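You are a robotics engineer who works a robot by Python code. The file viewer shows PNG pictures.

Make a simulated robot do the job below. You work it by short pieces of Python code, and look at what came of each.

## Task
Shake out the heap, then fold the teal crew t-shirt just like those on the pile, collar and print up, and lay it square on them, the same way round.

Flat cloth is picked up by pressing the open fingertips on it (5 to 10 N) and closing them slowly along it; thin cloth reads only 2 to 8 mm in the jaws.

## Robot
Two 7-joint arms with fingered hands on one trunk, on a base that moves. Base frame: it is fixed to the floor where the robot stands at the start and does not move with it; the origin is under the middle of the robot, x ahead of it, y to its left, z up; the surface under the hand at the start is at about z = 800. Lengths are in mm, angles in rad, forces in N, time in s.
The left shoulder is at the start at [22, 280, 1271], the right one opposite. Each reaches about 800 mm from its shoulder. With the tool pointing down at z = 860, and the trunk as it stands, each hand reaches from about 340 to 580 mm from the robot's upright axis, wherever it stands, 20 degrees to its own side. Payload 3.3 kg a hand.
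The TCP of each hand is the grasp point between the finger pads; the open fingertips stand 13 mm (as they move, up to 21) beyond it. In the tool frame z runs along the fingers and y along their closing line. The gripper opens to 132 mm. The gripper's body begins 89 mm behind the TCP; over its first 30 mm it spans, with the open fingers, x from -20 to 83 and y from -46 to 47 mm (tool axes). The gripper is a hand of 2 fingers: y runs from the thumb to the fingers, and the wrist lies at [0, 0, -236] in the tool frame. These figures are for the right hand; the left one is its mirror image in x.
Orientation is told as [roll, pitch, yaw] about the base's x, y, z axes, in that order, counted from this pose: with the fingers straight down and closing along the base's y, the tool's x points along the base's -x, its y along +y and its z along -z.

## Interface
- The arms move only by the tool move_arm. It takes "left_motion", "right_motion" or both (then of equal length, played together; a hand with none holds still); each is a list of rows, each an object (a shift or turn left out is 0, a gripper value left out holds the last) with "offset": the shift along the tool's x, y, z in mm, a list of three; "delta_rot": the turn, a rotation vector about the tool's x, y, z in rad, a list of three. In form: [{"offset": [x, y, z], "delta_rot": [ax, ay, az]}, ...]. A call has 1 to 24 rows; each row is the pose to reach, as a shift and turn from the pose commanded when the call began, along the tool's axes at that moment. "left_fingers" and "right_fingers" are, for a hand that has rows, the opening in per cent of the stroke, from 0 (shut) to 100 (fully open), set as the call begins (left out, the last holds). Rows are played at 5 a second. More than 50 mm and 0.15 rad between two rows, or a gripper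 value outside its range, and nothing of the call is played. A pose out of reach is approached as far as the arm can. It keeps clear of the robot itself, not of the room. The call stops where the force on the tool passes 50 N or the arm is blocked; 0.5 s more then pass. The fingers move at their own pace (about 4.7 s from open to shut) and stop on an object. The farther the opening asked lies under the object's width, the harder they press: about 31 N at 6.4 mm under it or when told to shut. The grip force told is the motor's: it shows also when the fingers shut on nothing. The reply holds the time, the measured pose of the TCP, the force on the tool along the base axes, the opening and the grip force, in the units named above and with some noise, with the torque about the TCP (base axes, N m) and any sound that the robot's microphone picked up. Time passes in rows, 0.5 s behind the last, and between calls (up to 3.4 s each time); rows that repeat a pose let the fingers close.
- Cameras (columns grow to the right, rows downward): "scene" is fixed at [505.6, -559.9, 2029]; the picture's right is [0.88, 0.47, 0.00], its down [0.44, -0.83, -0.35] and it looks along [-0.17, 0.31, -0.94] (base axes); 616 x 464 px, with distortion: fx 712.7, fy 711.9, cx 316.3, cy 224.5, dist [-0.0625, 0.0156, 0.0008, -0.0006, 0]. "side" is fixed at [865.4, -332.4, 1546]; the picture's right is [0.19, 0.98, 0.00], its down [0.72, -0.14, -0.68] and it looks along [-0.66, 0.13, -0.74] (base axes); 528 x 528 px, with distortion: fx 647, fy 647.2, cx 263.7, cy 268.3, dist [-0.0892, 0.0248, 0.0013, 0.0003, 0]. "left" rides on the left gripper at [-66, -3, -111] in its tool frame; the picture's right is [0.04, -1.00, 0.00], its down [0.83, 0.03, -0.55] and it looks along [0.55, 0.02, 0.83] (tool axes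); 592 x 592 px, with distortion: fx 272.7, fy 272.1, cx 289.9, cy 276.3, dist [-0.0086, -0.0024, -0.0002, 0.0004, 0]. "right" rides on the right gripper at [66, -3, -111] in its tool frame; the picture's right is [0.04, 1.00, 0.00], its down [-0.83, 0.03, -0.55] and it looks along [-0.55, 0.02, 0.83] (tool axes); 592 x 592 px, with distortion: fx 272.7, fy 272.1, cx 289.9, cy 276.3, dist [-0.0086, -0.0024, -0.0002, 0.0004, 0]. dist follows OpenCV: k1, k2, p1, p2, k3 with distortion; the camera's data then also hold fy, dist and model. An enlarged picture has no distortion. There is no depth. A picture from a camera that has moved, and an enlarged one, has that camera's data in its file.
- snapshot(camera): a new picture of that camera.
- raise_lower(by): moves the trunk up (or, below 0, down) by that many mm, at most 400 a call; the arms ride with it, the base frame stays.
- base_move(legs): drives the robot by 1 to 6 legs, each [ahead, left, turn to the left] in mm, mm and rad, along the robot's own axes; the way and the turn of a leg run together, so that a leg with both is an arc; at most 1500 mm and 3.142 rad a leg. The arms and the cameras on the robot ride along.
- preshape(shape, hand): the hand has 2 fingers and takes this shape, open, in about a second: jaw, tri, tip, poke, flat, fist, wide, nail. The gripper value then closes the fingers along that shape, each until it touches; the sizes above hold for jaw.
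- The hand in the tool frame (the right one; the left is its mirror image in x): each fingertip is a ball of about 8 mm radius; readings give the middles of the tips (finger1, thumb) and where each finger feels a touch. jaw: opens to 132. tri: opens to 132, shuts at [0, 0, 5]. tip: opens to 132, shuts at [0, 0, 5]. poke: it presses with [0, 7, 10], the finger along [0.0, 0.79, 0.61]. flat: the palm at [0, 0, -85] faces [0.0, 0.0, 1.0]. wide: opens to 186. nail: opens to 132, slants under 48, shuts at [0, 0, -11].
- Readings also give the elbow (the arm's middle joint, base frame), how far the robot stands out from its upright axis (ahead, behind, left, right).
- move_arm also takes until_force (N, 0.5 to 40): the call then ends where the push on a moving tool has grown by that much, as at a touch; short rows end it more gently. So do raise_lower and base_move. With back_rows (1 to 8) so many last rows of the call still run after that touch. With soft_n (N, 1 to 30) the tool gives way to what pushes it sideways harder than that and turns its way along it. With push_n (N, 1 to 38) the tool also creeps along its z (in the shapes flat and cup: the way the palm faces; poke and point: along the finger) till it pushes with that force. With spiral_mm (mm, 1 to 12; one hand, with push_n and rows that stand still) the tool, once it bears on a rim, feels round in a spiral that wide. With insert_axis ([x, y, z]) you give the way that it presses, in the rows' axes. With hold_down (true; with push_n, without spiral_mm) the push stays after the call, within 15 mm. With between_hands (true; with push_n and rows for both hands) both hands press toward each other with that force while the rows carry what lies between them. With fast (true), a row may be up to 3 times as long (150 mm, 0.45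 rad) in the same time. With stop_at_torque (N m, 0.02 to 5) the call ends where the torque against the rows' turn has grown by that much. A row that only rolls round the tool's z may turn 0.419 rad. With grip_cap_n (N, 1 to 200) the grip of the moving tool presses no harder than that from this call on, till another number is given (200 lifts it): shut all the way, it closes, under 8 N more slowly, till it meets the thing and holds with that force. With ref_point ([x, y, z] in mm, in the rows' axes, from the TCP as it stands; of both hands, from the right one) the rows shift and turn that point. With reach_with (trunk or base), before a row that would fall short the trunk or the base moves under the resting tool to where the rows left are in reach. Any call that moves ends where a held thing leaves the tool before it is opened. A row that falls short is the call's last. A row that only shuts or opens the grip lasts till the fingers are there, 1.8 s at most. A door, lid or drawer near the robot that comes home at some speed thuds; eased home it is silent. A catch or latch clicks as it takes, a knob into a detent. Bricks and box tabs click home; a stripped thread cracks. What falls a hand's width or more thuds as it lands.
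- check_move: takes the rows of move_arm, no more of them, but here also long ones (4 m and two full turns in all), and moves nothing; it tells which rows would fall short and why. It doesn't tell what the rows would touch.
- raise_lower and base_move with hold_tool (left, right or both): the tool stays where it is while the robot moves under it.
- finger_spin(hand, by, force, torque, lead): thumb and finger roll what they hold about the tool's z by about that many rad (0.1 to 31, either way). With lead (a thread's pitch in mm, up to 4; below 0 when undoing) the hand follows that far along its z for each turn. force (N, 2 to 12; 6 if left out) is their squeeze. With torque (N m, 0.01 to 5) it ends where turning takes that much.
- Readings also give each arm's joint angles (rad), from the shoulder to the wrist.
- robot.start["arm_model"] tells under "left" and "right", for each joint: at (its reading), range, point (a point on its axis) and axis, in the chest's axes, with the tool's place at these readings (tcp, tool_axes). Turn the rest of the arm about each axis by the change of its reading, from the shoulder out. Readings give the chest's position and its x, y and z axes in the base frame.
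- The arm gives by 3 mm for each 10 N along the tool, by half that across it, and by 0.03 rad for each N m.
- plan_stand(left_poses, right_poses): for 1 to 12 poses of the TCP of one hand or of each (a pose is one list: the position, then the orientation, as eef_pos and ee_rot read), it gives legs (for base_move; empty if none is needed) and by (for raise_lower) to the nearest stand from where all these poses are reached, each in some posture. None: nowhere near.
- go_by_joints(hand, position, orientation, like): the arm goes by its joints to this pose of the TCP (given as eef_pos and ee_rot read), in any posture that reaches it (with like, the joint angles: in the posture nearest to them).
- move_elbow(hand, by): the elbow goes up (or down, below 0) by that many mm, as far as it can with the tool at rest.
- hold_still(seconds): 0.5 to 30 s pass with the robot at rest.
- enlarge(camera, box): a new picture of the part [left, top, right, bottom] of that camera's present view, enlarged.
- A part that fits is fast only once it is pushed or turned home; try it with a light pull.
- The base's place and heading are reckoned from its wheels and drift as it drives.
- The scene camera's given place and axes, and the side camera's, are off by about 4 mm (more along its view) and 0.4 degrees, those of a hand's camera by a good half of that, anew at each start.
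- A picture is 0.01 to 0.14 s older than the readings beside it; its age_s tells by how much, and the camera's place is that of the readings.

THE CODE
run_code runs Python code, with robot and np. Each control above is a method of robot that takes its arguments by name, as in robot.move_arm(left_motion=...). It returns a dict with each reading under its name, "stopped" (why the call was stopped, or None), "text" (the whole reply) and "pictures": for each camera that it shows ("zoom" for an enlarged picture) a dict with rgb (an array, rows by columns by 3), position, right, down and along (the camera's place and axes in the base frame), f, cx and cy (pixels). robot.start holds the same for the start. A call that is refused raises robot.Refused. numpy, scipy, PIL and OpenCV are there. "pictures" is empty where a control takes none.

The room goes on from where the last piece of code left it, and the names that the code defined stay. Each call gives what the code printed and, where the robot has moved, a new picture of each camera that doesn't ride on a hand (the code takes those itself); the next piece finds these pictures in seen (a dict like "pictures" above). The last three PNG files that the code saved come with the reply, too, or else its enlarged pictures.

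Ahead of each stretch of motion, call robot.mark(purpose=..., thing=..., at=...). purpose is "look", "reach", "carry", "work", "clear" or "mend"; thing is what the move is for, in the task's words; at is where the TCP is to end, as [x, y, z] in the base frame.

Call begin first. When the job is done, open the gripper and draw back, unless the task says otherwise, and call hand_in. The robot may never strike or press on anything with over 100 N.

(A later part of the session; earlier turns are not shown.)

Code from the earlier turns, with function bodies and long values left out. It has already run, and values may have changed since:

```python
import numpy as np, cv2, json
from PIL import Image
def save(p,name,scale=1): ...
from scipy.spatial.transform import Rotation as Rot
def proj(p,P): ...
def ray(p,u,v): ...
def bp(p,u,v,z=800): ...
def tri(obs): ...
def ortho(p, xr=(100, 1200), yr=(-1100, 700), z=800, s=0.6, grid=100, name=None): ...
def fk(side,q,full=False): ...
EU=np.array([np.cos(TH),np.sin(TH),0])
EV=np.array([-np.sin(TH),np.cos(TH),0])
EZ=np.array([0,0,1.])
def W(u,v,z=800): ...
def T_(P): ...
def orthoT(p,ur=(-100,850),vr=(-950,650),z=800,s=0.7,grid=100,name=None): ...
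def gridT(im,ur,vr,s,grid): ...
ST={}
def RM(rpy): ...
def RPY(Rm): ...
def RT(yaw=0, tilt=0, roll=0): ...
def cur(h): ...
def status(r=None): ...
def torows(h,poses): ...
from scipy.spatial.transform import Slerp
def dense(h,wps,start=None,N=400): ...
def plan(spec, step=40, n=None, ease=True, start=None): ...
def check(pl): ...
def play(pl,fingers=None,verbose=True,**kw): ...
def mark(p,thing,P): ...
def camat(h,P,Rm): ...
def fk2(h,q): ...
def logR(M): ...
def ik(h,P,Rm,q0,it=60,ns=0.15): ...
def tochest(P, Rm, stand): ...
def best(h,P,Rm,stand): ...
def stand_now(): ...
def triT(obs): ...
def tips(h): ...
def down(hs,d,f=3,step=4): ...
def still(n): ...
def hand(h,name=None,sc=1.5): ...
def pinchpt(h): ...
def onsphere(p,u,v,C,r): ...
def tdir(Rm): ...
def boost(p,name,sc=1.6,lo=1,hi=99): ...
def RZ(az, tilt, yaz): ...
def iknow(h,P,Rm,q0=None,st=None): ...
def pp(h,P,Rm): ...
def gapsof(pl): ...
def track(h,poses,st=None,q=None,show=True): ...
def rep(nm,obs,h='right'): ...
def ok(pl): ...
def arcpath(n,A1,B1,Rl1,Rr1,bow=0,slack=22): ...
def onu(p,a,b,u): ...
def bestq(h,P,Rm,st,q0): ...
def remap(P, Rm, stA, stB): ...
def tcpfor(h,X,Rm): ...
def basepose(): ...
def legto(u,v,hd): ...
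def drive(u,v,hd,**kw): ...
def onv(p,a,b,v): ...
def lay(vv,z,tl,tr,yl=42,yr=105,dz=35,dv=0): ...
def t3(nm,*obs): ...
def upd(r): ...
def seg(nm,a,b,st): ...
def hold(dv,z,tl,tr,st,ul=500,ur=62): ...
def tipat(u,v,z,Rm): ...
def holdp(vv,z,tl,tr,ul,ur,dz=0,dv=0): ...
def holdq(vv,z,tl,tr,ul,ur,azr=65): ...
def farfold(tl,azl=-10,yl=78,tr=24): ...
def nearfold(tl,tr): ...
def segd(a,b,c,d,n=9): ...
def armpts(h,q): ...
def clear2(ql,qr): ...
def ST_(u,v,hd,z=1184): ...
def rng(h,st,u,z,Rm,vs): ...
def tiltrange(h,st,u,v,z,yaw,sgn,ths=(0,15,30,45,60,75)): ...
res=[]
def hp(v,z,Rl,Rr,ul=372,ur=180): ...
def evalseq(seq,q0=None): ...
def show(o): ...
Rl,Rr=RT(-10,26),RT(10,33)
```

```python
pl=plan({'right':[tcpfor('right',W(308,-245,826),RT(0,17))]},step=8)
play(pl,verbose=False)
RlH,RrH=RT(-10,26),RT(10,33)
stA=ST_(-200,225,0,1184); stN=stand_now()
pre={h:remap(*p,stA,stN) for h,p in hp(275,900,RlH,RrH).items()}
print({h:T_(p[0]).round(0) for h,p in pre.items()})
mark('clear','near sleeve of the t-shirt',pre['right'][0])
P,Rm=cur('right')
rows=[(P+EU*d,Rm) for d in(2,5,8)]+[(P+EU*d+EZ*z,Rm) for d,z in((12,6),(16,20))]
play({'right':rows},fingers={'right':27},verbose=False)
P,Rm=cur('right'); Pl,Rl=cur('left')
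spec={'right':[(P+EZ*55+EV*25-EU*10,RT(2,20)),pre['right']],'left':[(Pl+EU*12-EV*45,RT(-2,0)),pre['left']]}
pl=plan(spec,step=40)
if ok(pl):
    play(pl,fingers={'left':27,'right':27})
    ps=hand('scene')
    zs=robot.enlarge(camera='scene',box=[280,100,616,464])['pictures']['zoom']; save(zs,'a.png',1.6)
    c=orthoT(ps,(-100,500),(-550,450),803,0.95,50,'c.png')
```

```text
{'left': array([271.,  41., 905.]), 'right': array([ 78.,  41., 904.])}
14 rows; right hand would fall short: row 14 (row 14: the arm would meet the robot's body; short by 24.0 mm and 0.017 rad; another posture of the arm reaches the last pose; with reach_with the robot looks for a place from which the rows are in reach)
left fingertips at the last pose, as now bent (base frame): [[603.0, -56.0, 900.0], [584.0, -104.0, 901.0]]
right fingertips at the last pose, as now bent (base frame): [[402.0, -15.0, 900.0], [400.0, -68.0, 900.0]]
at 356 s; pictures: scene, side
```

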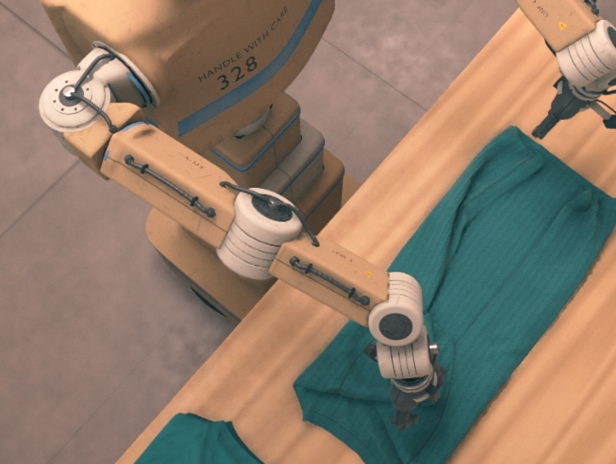

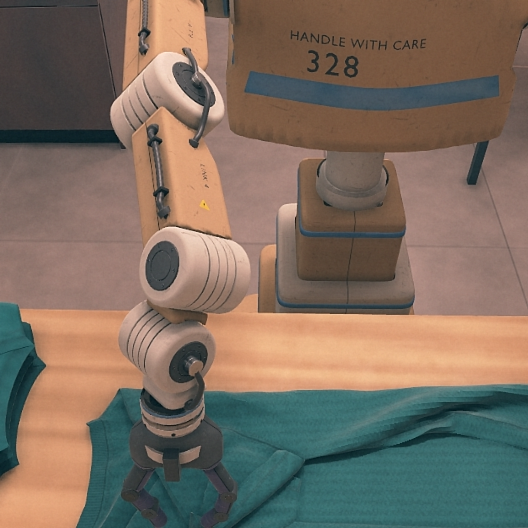

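```python
def chk(seq,lead=True):
    stN=stand_now(); pl={'left':[],'right':[]}
    for st,ps_ in seq:
        for h in pl: pl[h].append(remap(*ps_[h],st,stN))
    r=robot.check_move(**{h+'_motion':torows(h,p) for h,p in pl.items()})
    return r['text'].split('\n')[0]
Rl2,Rr2=RZ(-35,45,72),RZ(35,46,106)
for bu,bv,Rl,Rr in((-235,225,RT(-12,32),RT(12,30)),(-240,235,RT(-14,33),RT(15,28)),(-250,235,RT(-14,35),RT(15,30)),(-225,235,RT(-14,30),RT(18,26))):
    A=ST_(bu,bv,0,1184)
    seq=[(A,hp(275,880,Rl,Rr)),(A,hp(275,812,Rl,Rr)),(A,hp(225,900,Rl2,Rr2)),(A,hp(165,980,Rl2,Rr2))]
    print(bu,bv,show(evalseq(seq)[0]),chk(seq))
```

```text
-235 225 [0.31|0.19|54] [0.27|0.25|53] [0.52|0.36|72] [0.32|0.11|72] every row is in reach
-240 235 [0.29|0.18|49] [0.24|0.25|48] [0.47|0.34|72] [0.26|0.10|72] every row is in reach
-250 235 [0.29|0.21|47] [0.23|0.26|47] [0.44|0.29|72] [0.23|0.11|72] every row is in reach
-225 235 [0.28|0.16|54] [0.24|0.18|53] [0.51|0.37|72] [0.30|0.14|72] every row is in reach
at 356 s; pictures: scene, side
```

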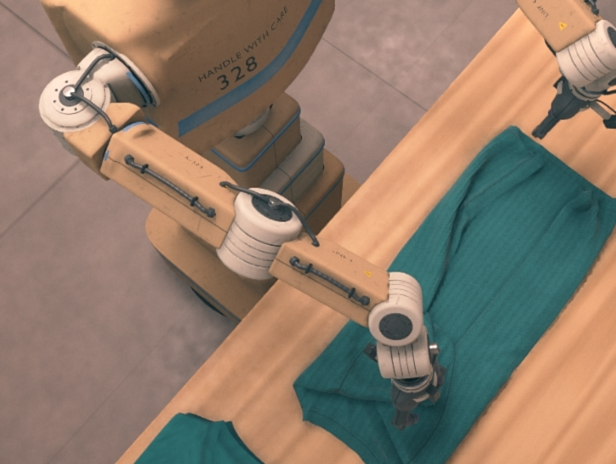

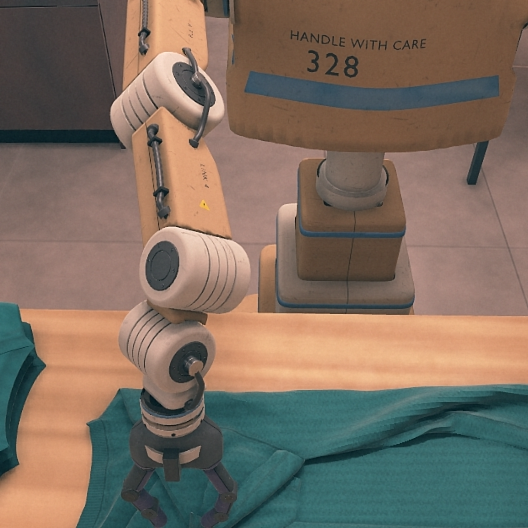

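```python
C=ST_(-240,-50,-22,1279)
seq=[(C,hp(v,z,Rl2,Rr2)) for v,z in((-80,1000),(20,1080),(-80,1000),(-190,915),(-265,855))]
print(show(evalseq(seq)[0]),chk(seq))
RlH,RrH=RT(-12,32),RT(12,30)
stA=ST_(-235,225,0,1184); stN=stand_now()
pre={h:remap(*p,stA,stN) for h,p in hp(275,885,RlH,RrH).items()}
P,Rm=cur('right'); Pl,Rl=cur('left')
spec={'right':[(P+EZ*45+EV*25-EU*15,RT(2,19)),pre['right']],'left':[(Pl+EU*15-EV*40,RT(-2,0)),pre['left']]}
pl=plan(spec,step=40)
mark('reach','hem corners of the t-shirt',hp(275,885,RlH,RrH)['right'][0])
if ok(pl):
    play(pl,fingers={'left':27,'right':27})
    ps=hand('scene')
    zs=robot.enlarge(camera='scene',box=[280,100,616,464])['pictures']['zoom']; save(zs,'a.png',1.6)
    c=orthoT(ps,(-100,500),(-550,450),803,0.95,50,'c.png')
```

```text
[0.69|0.45|72] [0.56|0.08|72] [0.69|0.44|72] [0.63|0.79|72] [0.09|0.91|72] left hand would fall short: row 5 (row 5: the arm is stretched; short by 5.0 mm and 0.0 rad; another posture of the arm reaches the last pose; with reach_with the robot looks for a place from which the rows are in reach)
12 rows; every row is in reach
left fingertips at the last pose, as now bent (base frame): [[638.0, -64.0, 886.0], [617.0, -110.0, 886.0]]
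right fingertips at the last pose, as now bent (base frame): [[436.0, -22.0, 885.0], [435.0, -75.0, 886.0]]
left uvz [306.2  42.6 889.9] rpyT [  0.3 -32.1 -12.3] F [-0.6, -0.1, 0.1] gap 35.5 gf 0.0 q [1.726, -0.098, -2.063, 0.96, -0.874, -0.066, -2.201]
right uvz [110.9  40.3 889.4] rpyT [ -0.1 -30.2  12.1] F [0.3, 0.2, 0.0] gap 37.8 gf 0.0 q [1.742, -0.291, -1.813, 1.548, -1.323, -0.389, 1.634]
t 359.9 stopped None base [22.2, -10.2, -0.207] chest [33.5, -13.7, 1184.2]
at 360 s; pictures: scene, side, a.png, c.png
```

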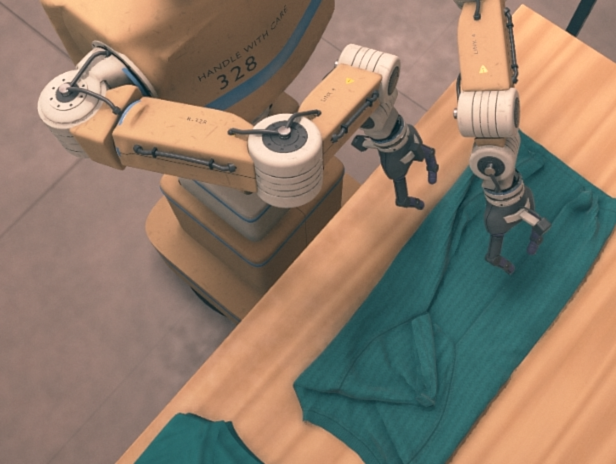

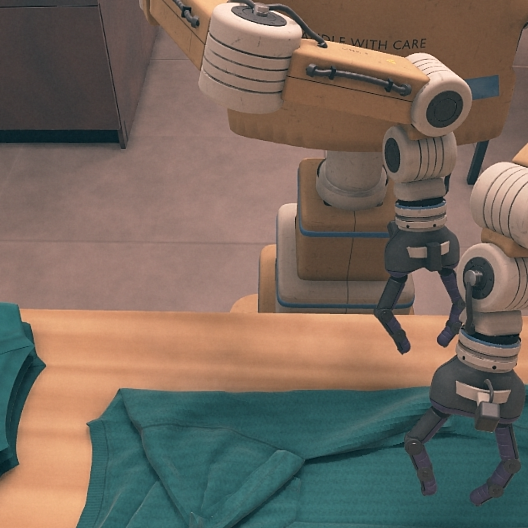

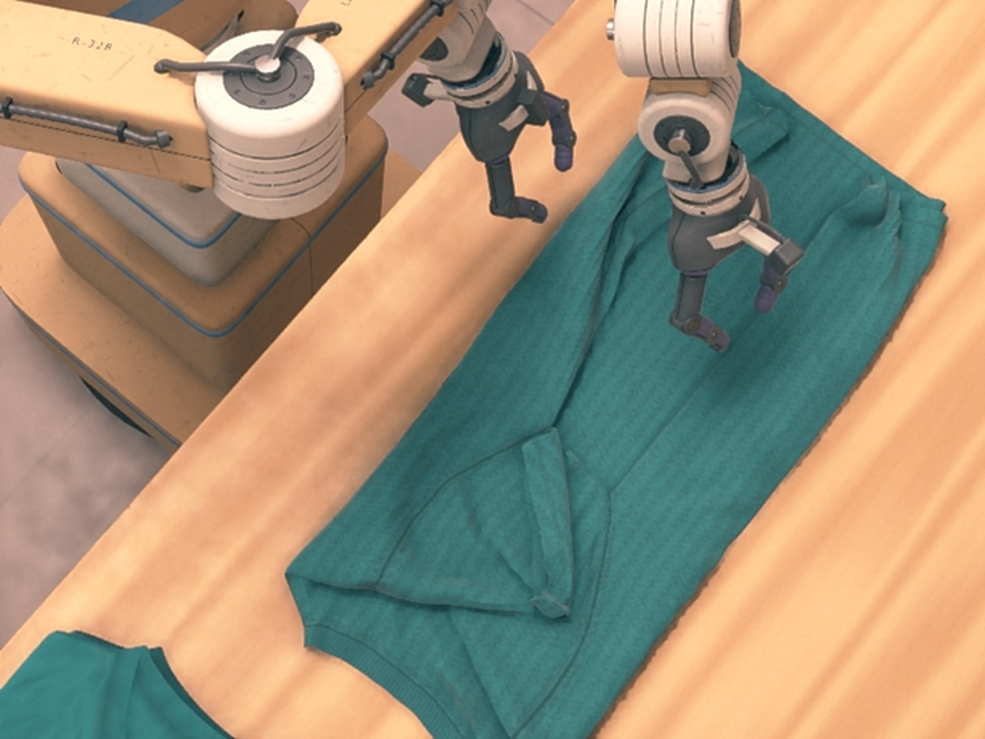

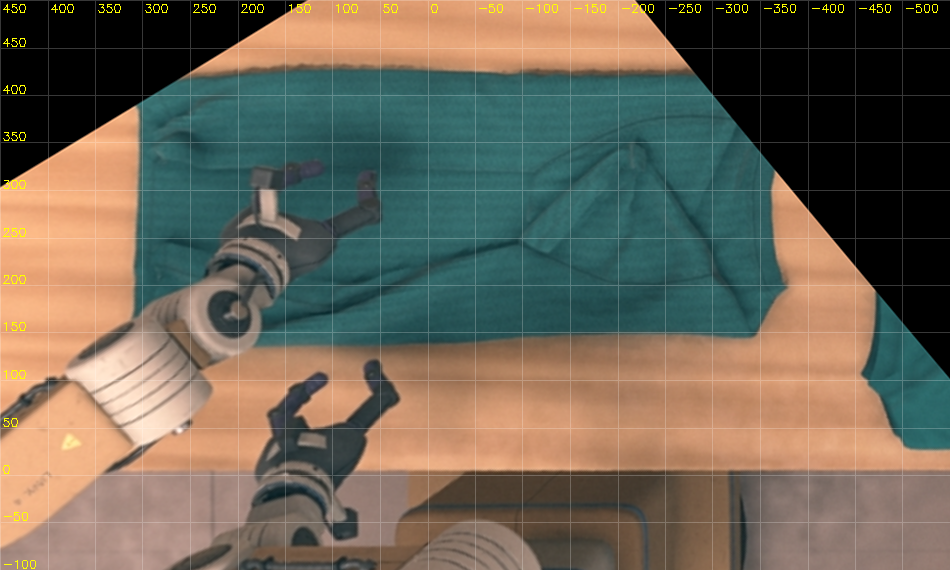

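```python
drive(-235,225,0); status()
pL=hand('left','a.png'); pr=hand('right','b.png')
A=orthoT(pL,(100,460),(130,400),806,1.9,25); B=orthoT(pr,(100,460),(130,400),806,1.9,25)
Image.fromarray(np.hstack([A,B])).save('c.png')
```

```text
base [-236.4  220.5    0.3] None
left uvz [369.6 271.2 889.8] rpyT [  0.2 -32.1 -12.1] F [-0.3, 0.2, 0.0] gap 35.5 gf 0.1 q [1.726, -0.096, -2.065, 0.96, -0.874, -0.066, -2.201]
right uvz [174.1 268.5 889. ] rpyT [ -0.1 -30.2  12.2] F [0.4, 0.2, 0.1] gap 37.8 gf 0.0 q [1.74, -0.293, -1.815, 1.545, -1.323, -0.387, 1.632]
t 362.0 stopped None base [130.0, 198.3, -0.199] chest [141.4, 196.1, 1184.2]
at 362 s; pictures: scene, side, a.png, b.png, c.png
```

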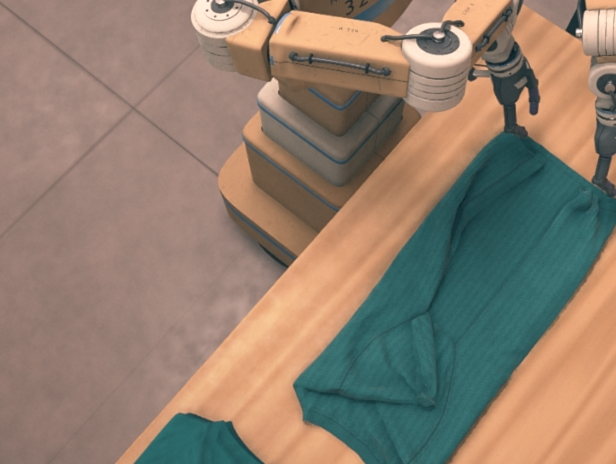

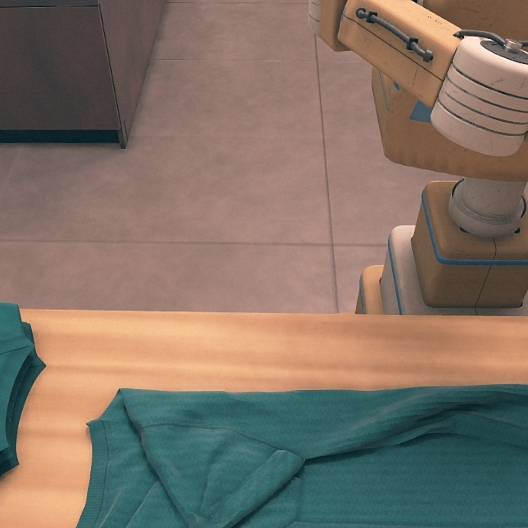

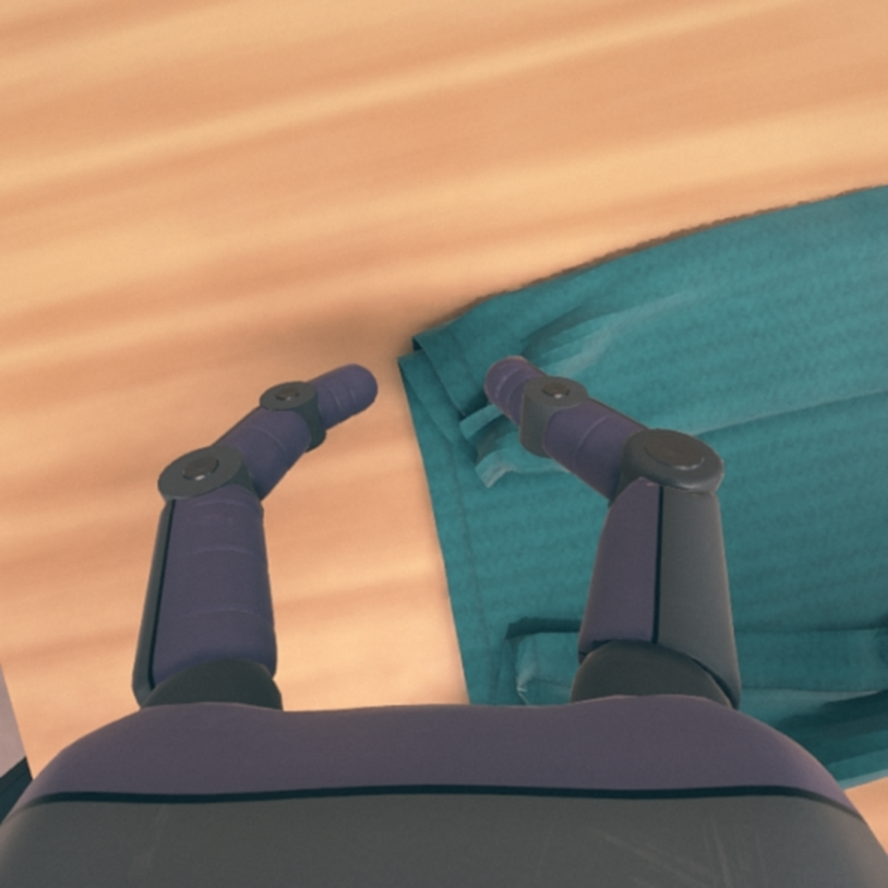

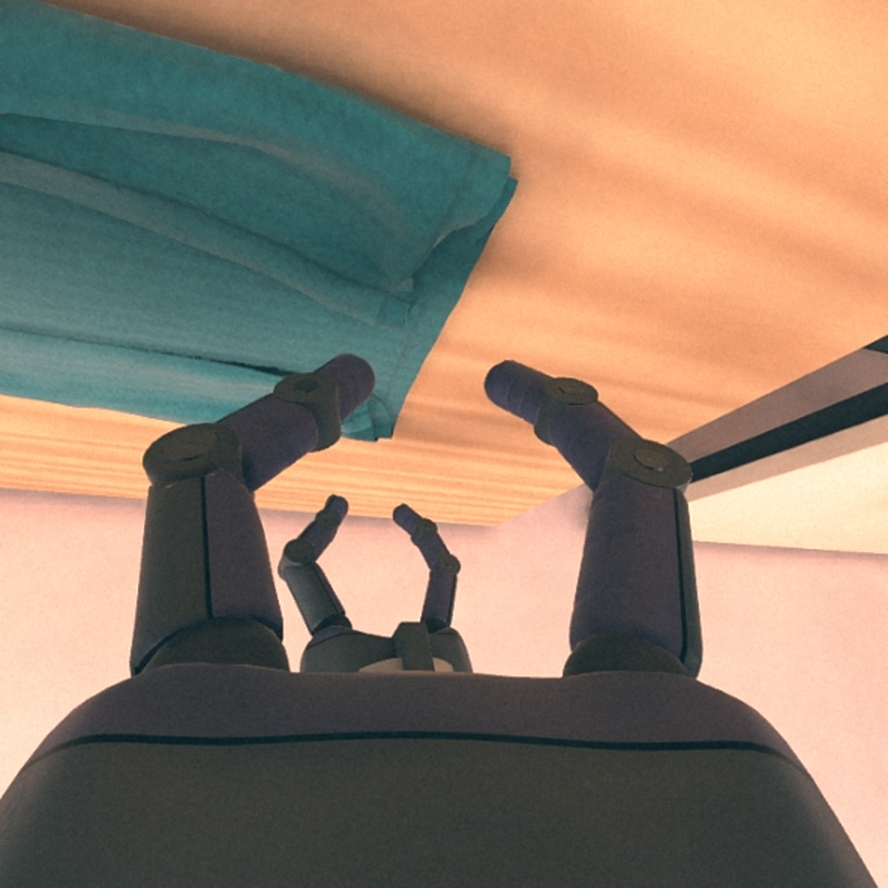

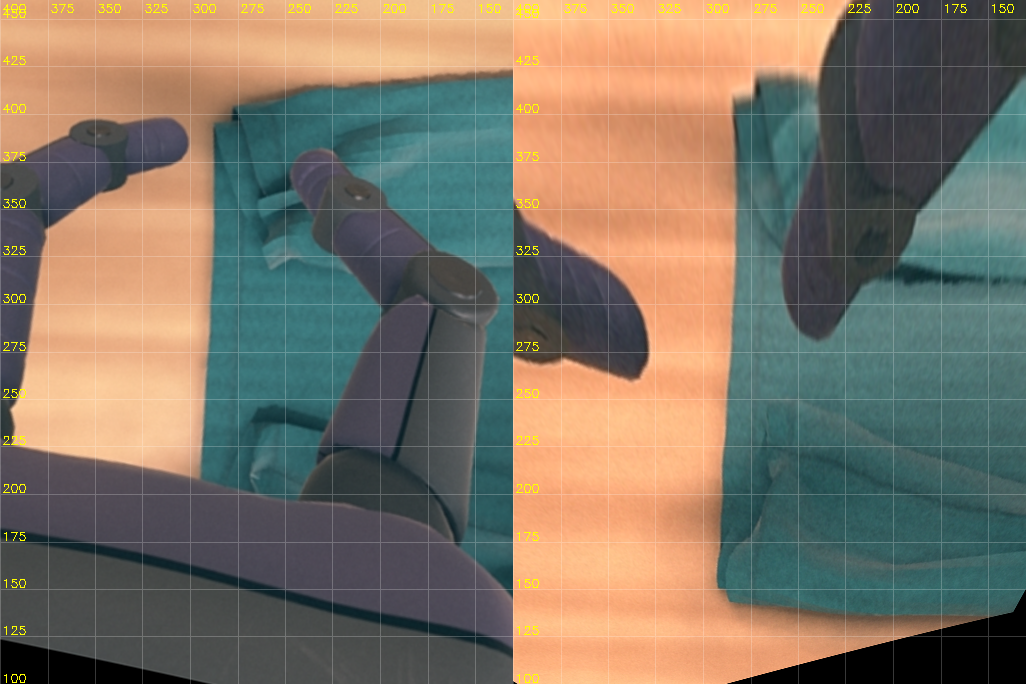

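```python
RlH,RrH=RT(-10,32),RT(10,30)
g={'left':tipat(374,259,826,RlH),'right':tipat(176,262,826,RrH)}
pl=plan({h:[p] for h,p in g.items()},step=22)
mark('reach','hem corners of the t-shirt',g['right'][0])
if ok(pl):
    play(pl,fingers={'left':31,'right':31})
    print(tips('left'),tips('right'))
    zl=robot.enlarge(camera='left',box=[180,150,400,370])['pictures']['zoom']; save(zl,'a.png',1.4)
    zr=robot.enlarge(camera='right',box=[180,150,400,370])['pictures']['zoom']; save(zr,'b.png',1.4)
```

```text
4 rows; every row is in reach
left fingertips at the last pose, as now bent (base frame): [[745.0, 135.0, 826.0], [725.0, 88.0, 827.0]]
right fingertips at the last pose, as now bent (base frame): [[543.0, 181.0, 826.0], [541.0, 128.0, 827.0]]
left uvz [371.8 257.9 830.5] rpyT [ -0.  -31.8 -10.3] F [-0.1, 0.1, -0.3] gap 41.0 gf 0.0 q [1.564, -0.215, -2.138, 0.721, -0.794, -0.051, -2.232]
right uvz [173.3 260.9 830.7] rpyT [ -0.1 -30.   10.3] F [0.1, -0.2, 0.2] gap 41.3 gf 0.0 q [1.567, -0.297, -1.881, 1.459, -1.276, -0.525, 1.583]
t 363.3 stopped None base [130.0, 198.2, -0.199] chest [141.1, 195.3, 1184.6]
[[378.6 284.9 826.2]
 [369.  229.1 826.7]] [[171.4 289.1 825.9]
 [180.3 232.8 826.7]]
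at 363 s; pictures: scene, side, a.png, b.png
```

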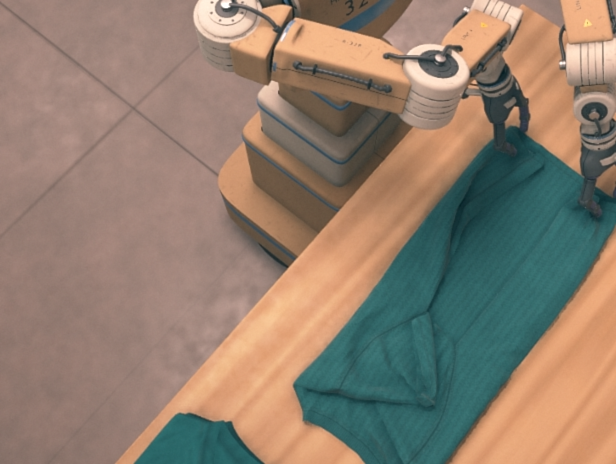

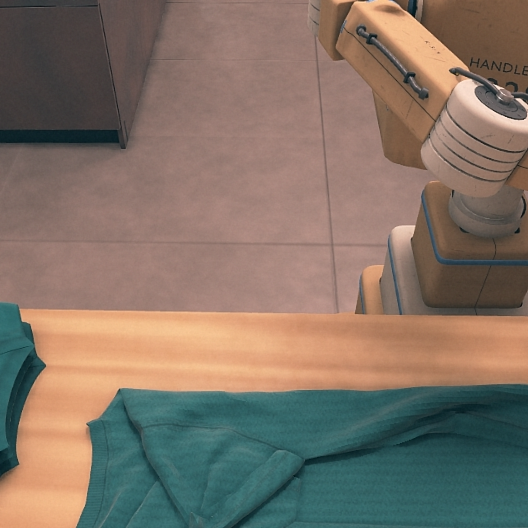

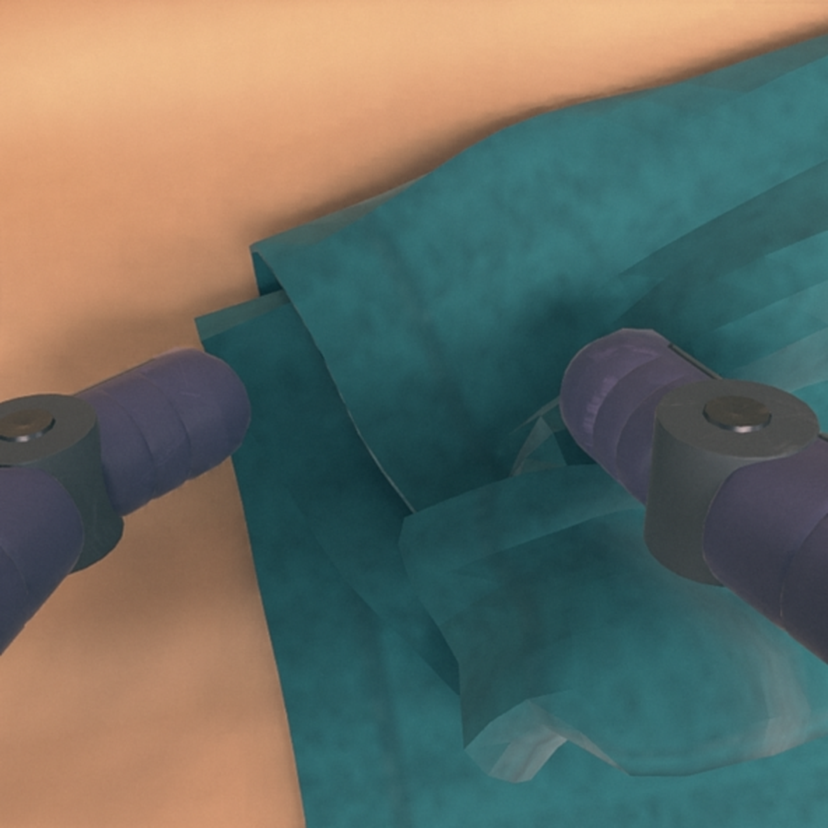

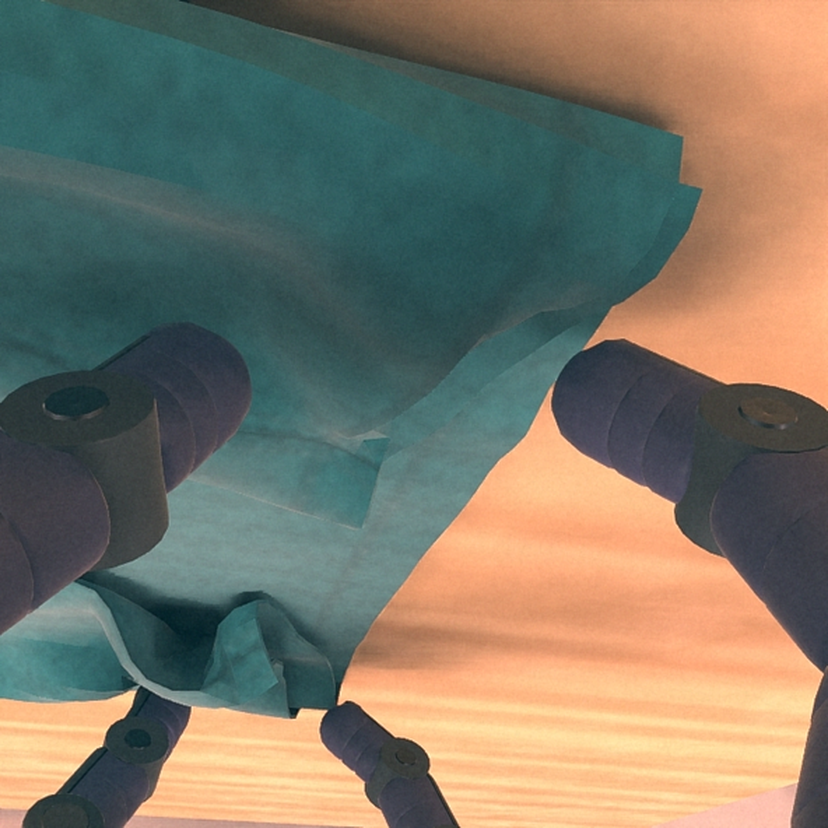

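```python
def presspinch(hs,d=20,n=9,f=5,shift=None):
    pl={}
    for h in hs:
        P,Rm=cur(h); s=np.zeros(3) if shift is None else shift[h]; m=int(np.ceil(d/3))
        pl[h]=[(P+s*min(1,(i+1)/2)-EZ*d*(i+1)/m,Rm) for i in range(m)]
    play(pl,until_force=2.5,verbose=False)
    r=upd(robot.move_arm(**{h+'_motion':still(4) for h in hs},push_n=f)); status()
    r=upd(robot.move_arm(**{h+'_motion':still(n) for h in hs},**{h+'_fingers':0 for h in hs},push_n=f)); status()
presspinch(['left','right'],shift={'left':EU*2-EV*2,'right':-EV*2})
print(tips('left'),tips('right'))
zl=robot.enlarge(camera='left',box=[180,150,400,370])['pictures']['zoom']; save(zl,'a.png',1.4)
zr=robot.enlarge(camera='right',box=[180,150,400,370])['pictures']['zoom']; save(zr,'b.png',1.4)
```

```text
STOP stopped in row 7 (right hand): the force on the tool changed by as much as was asked; the commanded pose now lies on the row's line, as far along as the tool got
left uvz [374.4 256.3 816.5] rpyT [ -0.2 -31.9 -10.2] F [-1.1, 0.3, 3.6] gap 40.0 gf 0.1 q [1.511, -0.251, -2.171, 0.62, -0.761, -0.017, -2.258]
right uvz [173.8 259.2 816.2] rpyT [ -0.1 -30.   10.3] F [-0.4, -0.3, 5.0] gap 42.2 gf 0.0 q [1.531, -0.291, -1.909, 1.436, -1.237, -0.55, 1.552]
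t 366.5 stopped None base [130.0, 198.2, -0.199] chest [140.0, 195.4, 1184.7]
left uvz [375.7 255.8 815.5] rpyT [  0.  -32.  -10.3] F [-1.7, 0.1, 5.4] gap 5.8 gf 30.9 q [1.503, -0.265, -2.18, 0.585, -0.759, -0.002, -2.267]
right uvz [175.3 259.2 814.6] rpyT [ -0.2 -30.1  10.3] F [0.7, -0.8, 4.6] gap 14.1 gf 30.8 q [1.527, -0.293, -1.913, 1.424, -1.232, -0.55, 1.541]
t 371.1 stopped None base [130.0, 198.2, -0.199] chest [139.6, 195.3, 1184.7]
[[378.8 257.9 812.4]
 [375.  241.4 812.7]] [[174.5 270.9 812. ]
 [177.6 252.7 813.1]]
at 371 s; pictures: scene, side, a.png, b.png
```

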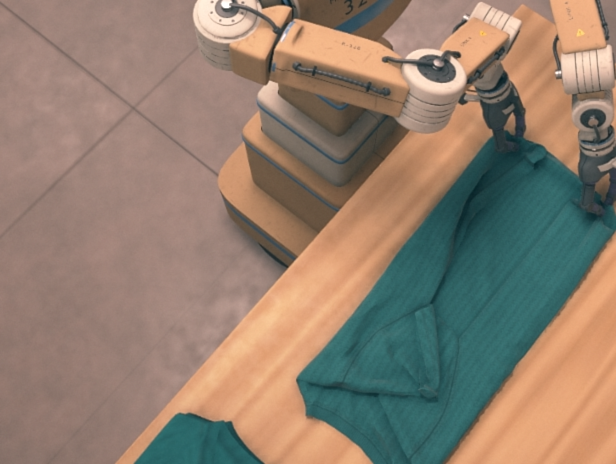

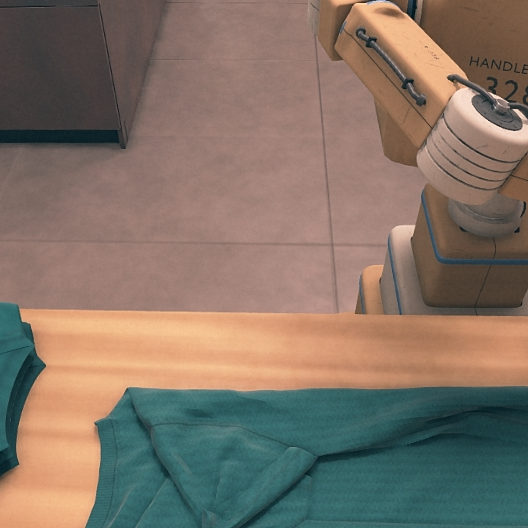

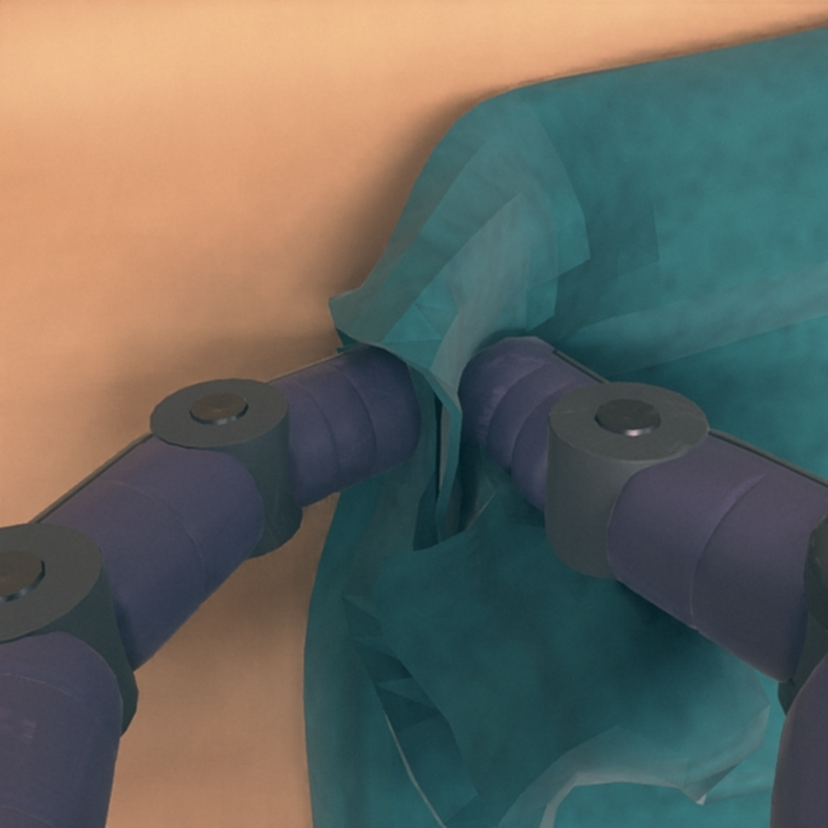

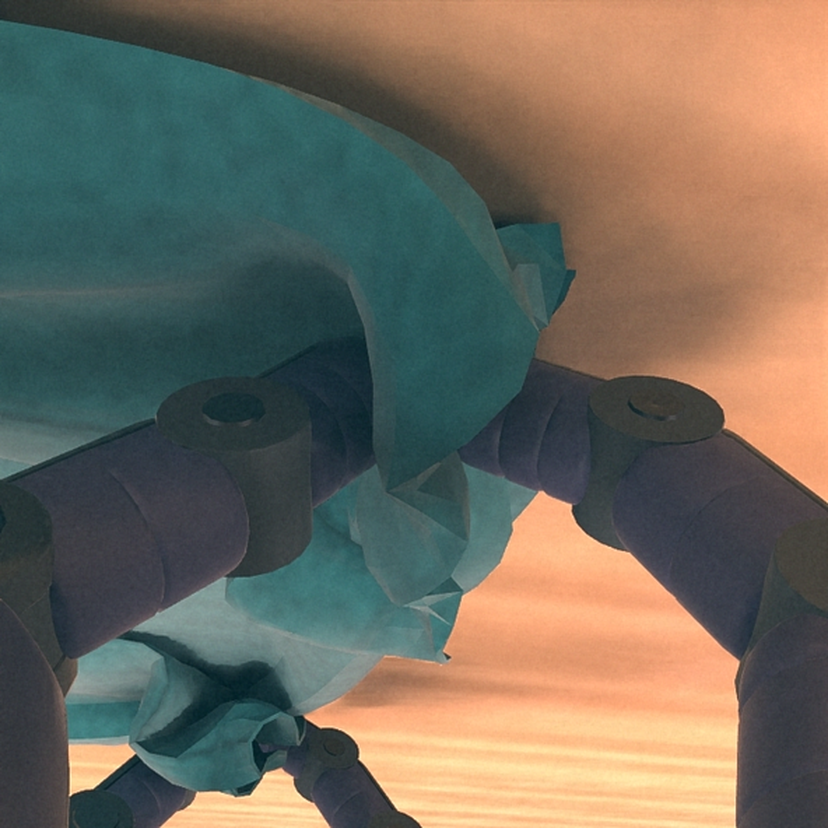

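```python
def hpq(v,z,Rl,Rr,ul=376,ur=176,dvl=-4): return {'left':tipat(ul,v+dvl,z,Rl),'right':tipat(ur,v,z,Rr)}
def mid(Ra,Rb,f): return Slerp([0,1],Rot.from_matrix([Ra,Rb]))(f).as_matrix()
Rl0,Rr0=cur('left')[1],cur('right')[1]
wp=[hpq(245,865,mid(Rl0,Rl2,.35),mid(Rr0,Rr2,.35)),hpq(165,980,Rl2,Rr2)]
pl=plan({h:[w[h] for w in wp] for h in('left','right')},step=25)
mark('work','hem of the t-shirt',W(176,-280,835))
if ok(pl):
    play(pl)
    ps=hand('scene'); pL=hand('left','a.png'); pr=hand('right','b.png')
    zs=robot.enlarge(camera='scene',box=[280,60,616,464])['pictures']['zoom']; save(zs,'c.png',1.6)
```

```text
9 rows; every row is in reach
left fingertips at the last pose, as now bent (base frame): [[718.0, 20.0, 978.0], [710.0, 6.0, 984.0]]
right fingertips at the last pose, as now bent (base frame): [[519.0, 71.0, 984.0], [521.0, 53.0, 978.0]]
left uvz [372.4 163.2 982. ] rpyT [-21.6 -40.7  -3.2] F [-1.1, 0.3, -0.1] gap 6.1 gf 31.0 q [1.765, -0.073, -1.834, 1.03, -0.738, -0.134, -2.183]
right uvz [172.  162.3 980.7] rpyT [ 24.8 -39.9  -0.8] F [0.6, 0.1, -0.3] gap 13.4 gf 30.9 q [1.847, 0.389, -1.717, 2.321, -1.152, -0.644, 1.719]
t 374.1 stopped None base [130.0, 198.2, -0.199] chest [140.7, 194.3, 1185.0]
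at 374 s; pictures: scene, side, a.png, b.png, c.png
```

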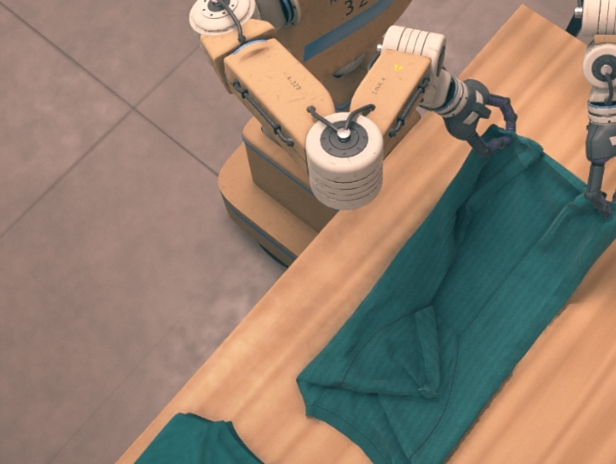

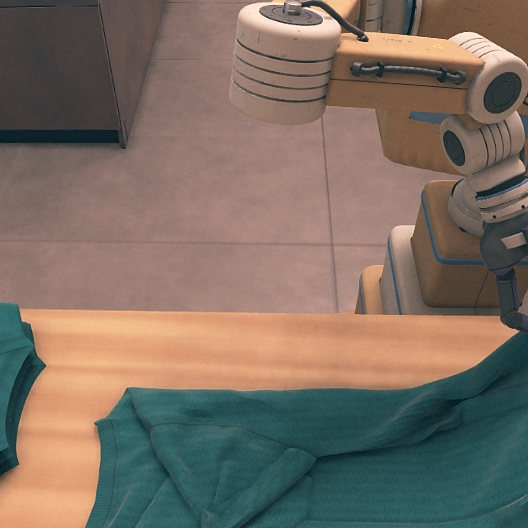

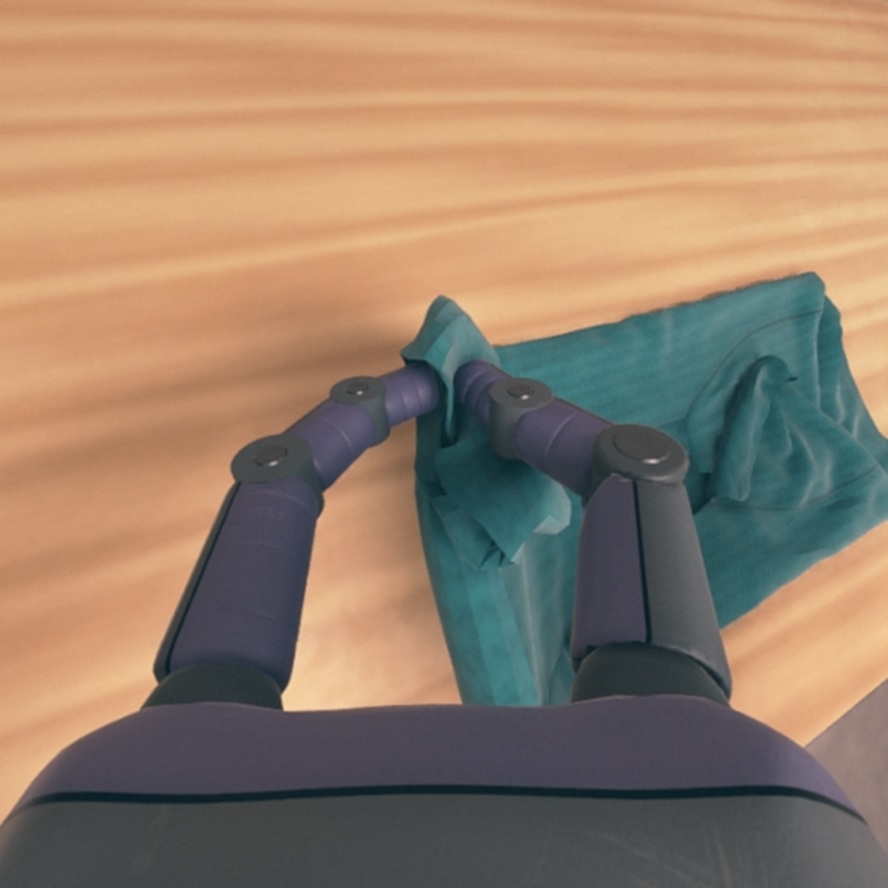

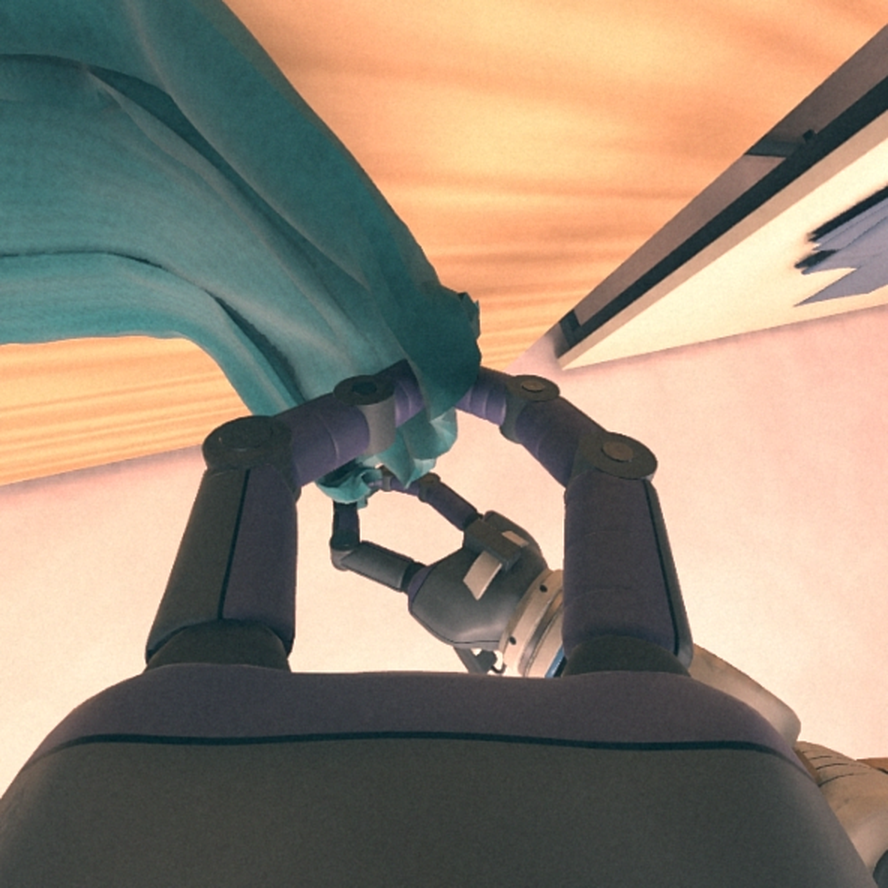

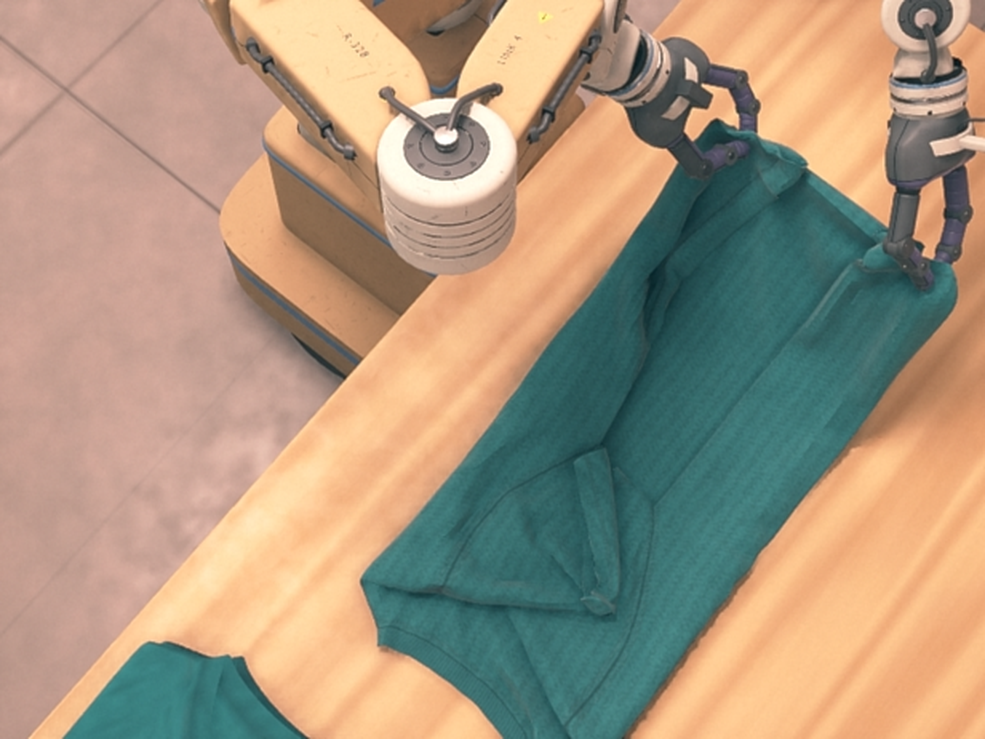

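```python
r=upd(robot.raise_lower(by=95)); status()
now={h:cur(h) for h in('left','right')}; cz=stand_now()[3]
seq=[(ST_(-236-4*f,220-127*f,-22*f,cz),now) for f in(.25,.5,.75,1)]
print(show(evalseq(seq,{h:np.array(ST[h+'_joint angles']) for h in now})[0]),chk(seq))
```

```text
left uvz [ 372.4  163.4 1075.8] rpyT [-21.6 -40.6  -3.4] F [-0.8, 0.2, 0.1] gap 6.1 gf 31.5 q [1.773, -0.093, -1.916, 1.016, -0.688, -0.082, -2.131]
right uvz [ 172.9  162.1 1075. ] rpyT [ 24.9 -39.8  -0.8] F [0.5, -0.2, -0.7] gap 13.4 gf 31.0 q [1.55, 0.396, -1.384, 2.293, -1.454, -0.668, 1.658]
t 375.9 stopped None base [130.0, 198.2, -0.199] chest [137.2, 194.6, 1279.8]
[0.59|0.38|77] [0.65|0.43|77] [0.62|0.26|77] [0.57|0.08|77] right hand would fall short: row 4 (row 4: the arm would meet the robot's body; short by 12.0 mm and 0.017 rad; the last pose is in reach with the trunk moved by -300.0 mm; with reach_with the robot looks for a place from which the rows are in reach)
at 376 s; pictures: scene, side
```

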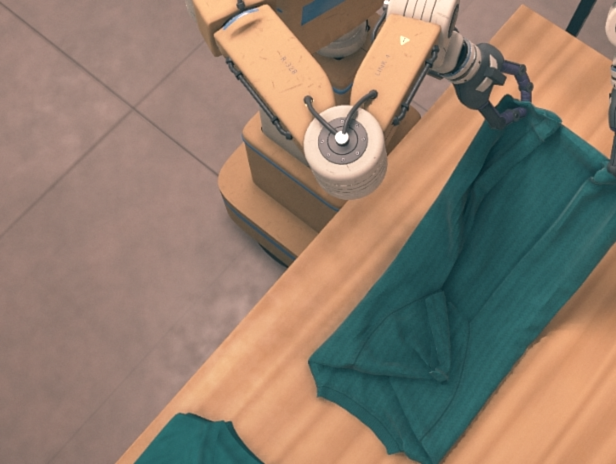

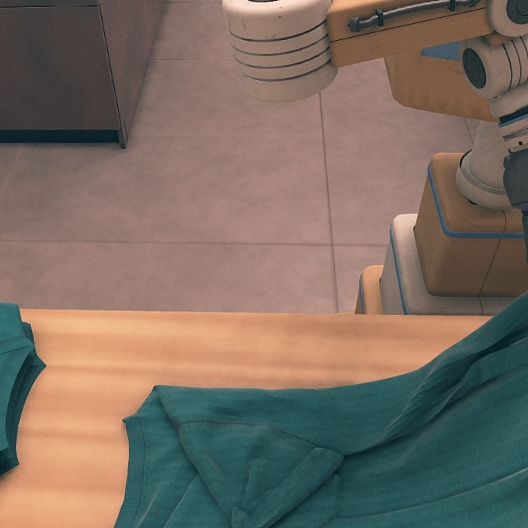

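```python
ps=hand('scene'); c=orthoT(ps,(-50,500),(-550,350),803,1.0,50,'c.png')
for bu,dv,hd in((-245,45,-20),(-255,55,-20),(-250,70,-16)):
    seq=[(ST_(-236+(bu+236)*f,220+(162-dv-220)*f,hd*f,cz),now) for f in(.25,.5,.75,1)]
    C=ST_(bu,30-dv,hd,cz)
    seq+=[(C,hpq(v,z,Rl2,Rr2)) for v,z in((-60,1000),(-160,910),(-215,865))]
    print(bu,dv,hd,show(evalseq(seq,{h:np.array(ST[h+'_joint angles']) for h in now})[0]),chk(seq))
```

```text
-245 45 -20 [0.55|0.36|77] [0.66|0.49|77] [0.63|0.34|77] [0.60|0.19|77] [0.71|0.52|78] [0.51|0.79|78] [E2|0.92|77] every row is in reach
-255 55 -20 [0.55|0.37|77] [0.67|0.47|77] [0.65|0.32|77] [0.62|0.15|77] [0.73|0.48|78] [0.53|0.79|78] [E2|0.89|77] every row is in reach
-250 70 -16 [0.54|0.36|77] [0.68|0.47|77] [0.67|0.32|77] [0.65|0.16|77] [0.76|0.50|78] [0.47|0.74|78] [E12|0.85|77] left hand would fall short: row 7 (row 7: the arm would meet the robot's body; short by 14.0 mm and 0.0 rad; the last pose is in reach with the trunk moved by -150.0 mm; with reach_with the robot looks for a place from which the rows are in reach)
at 376 s; pictures: scene, side, c.png
```

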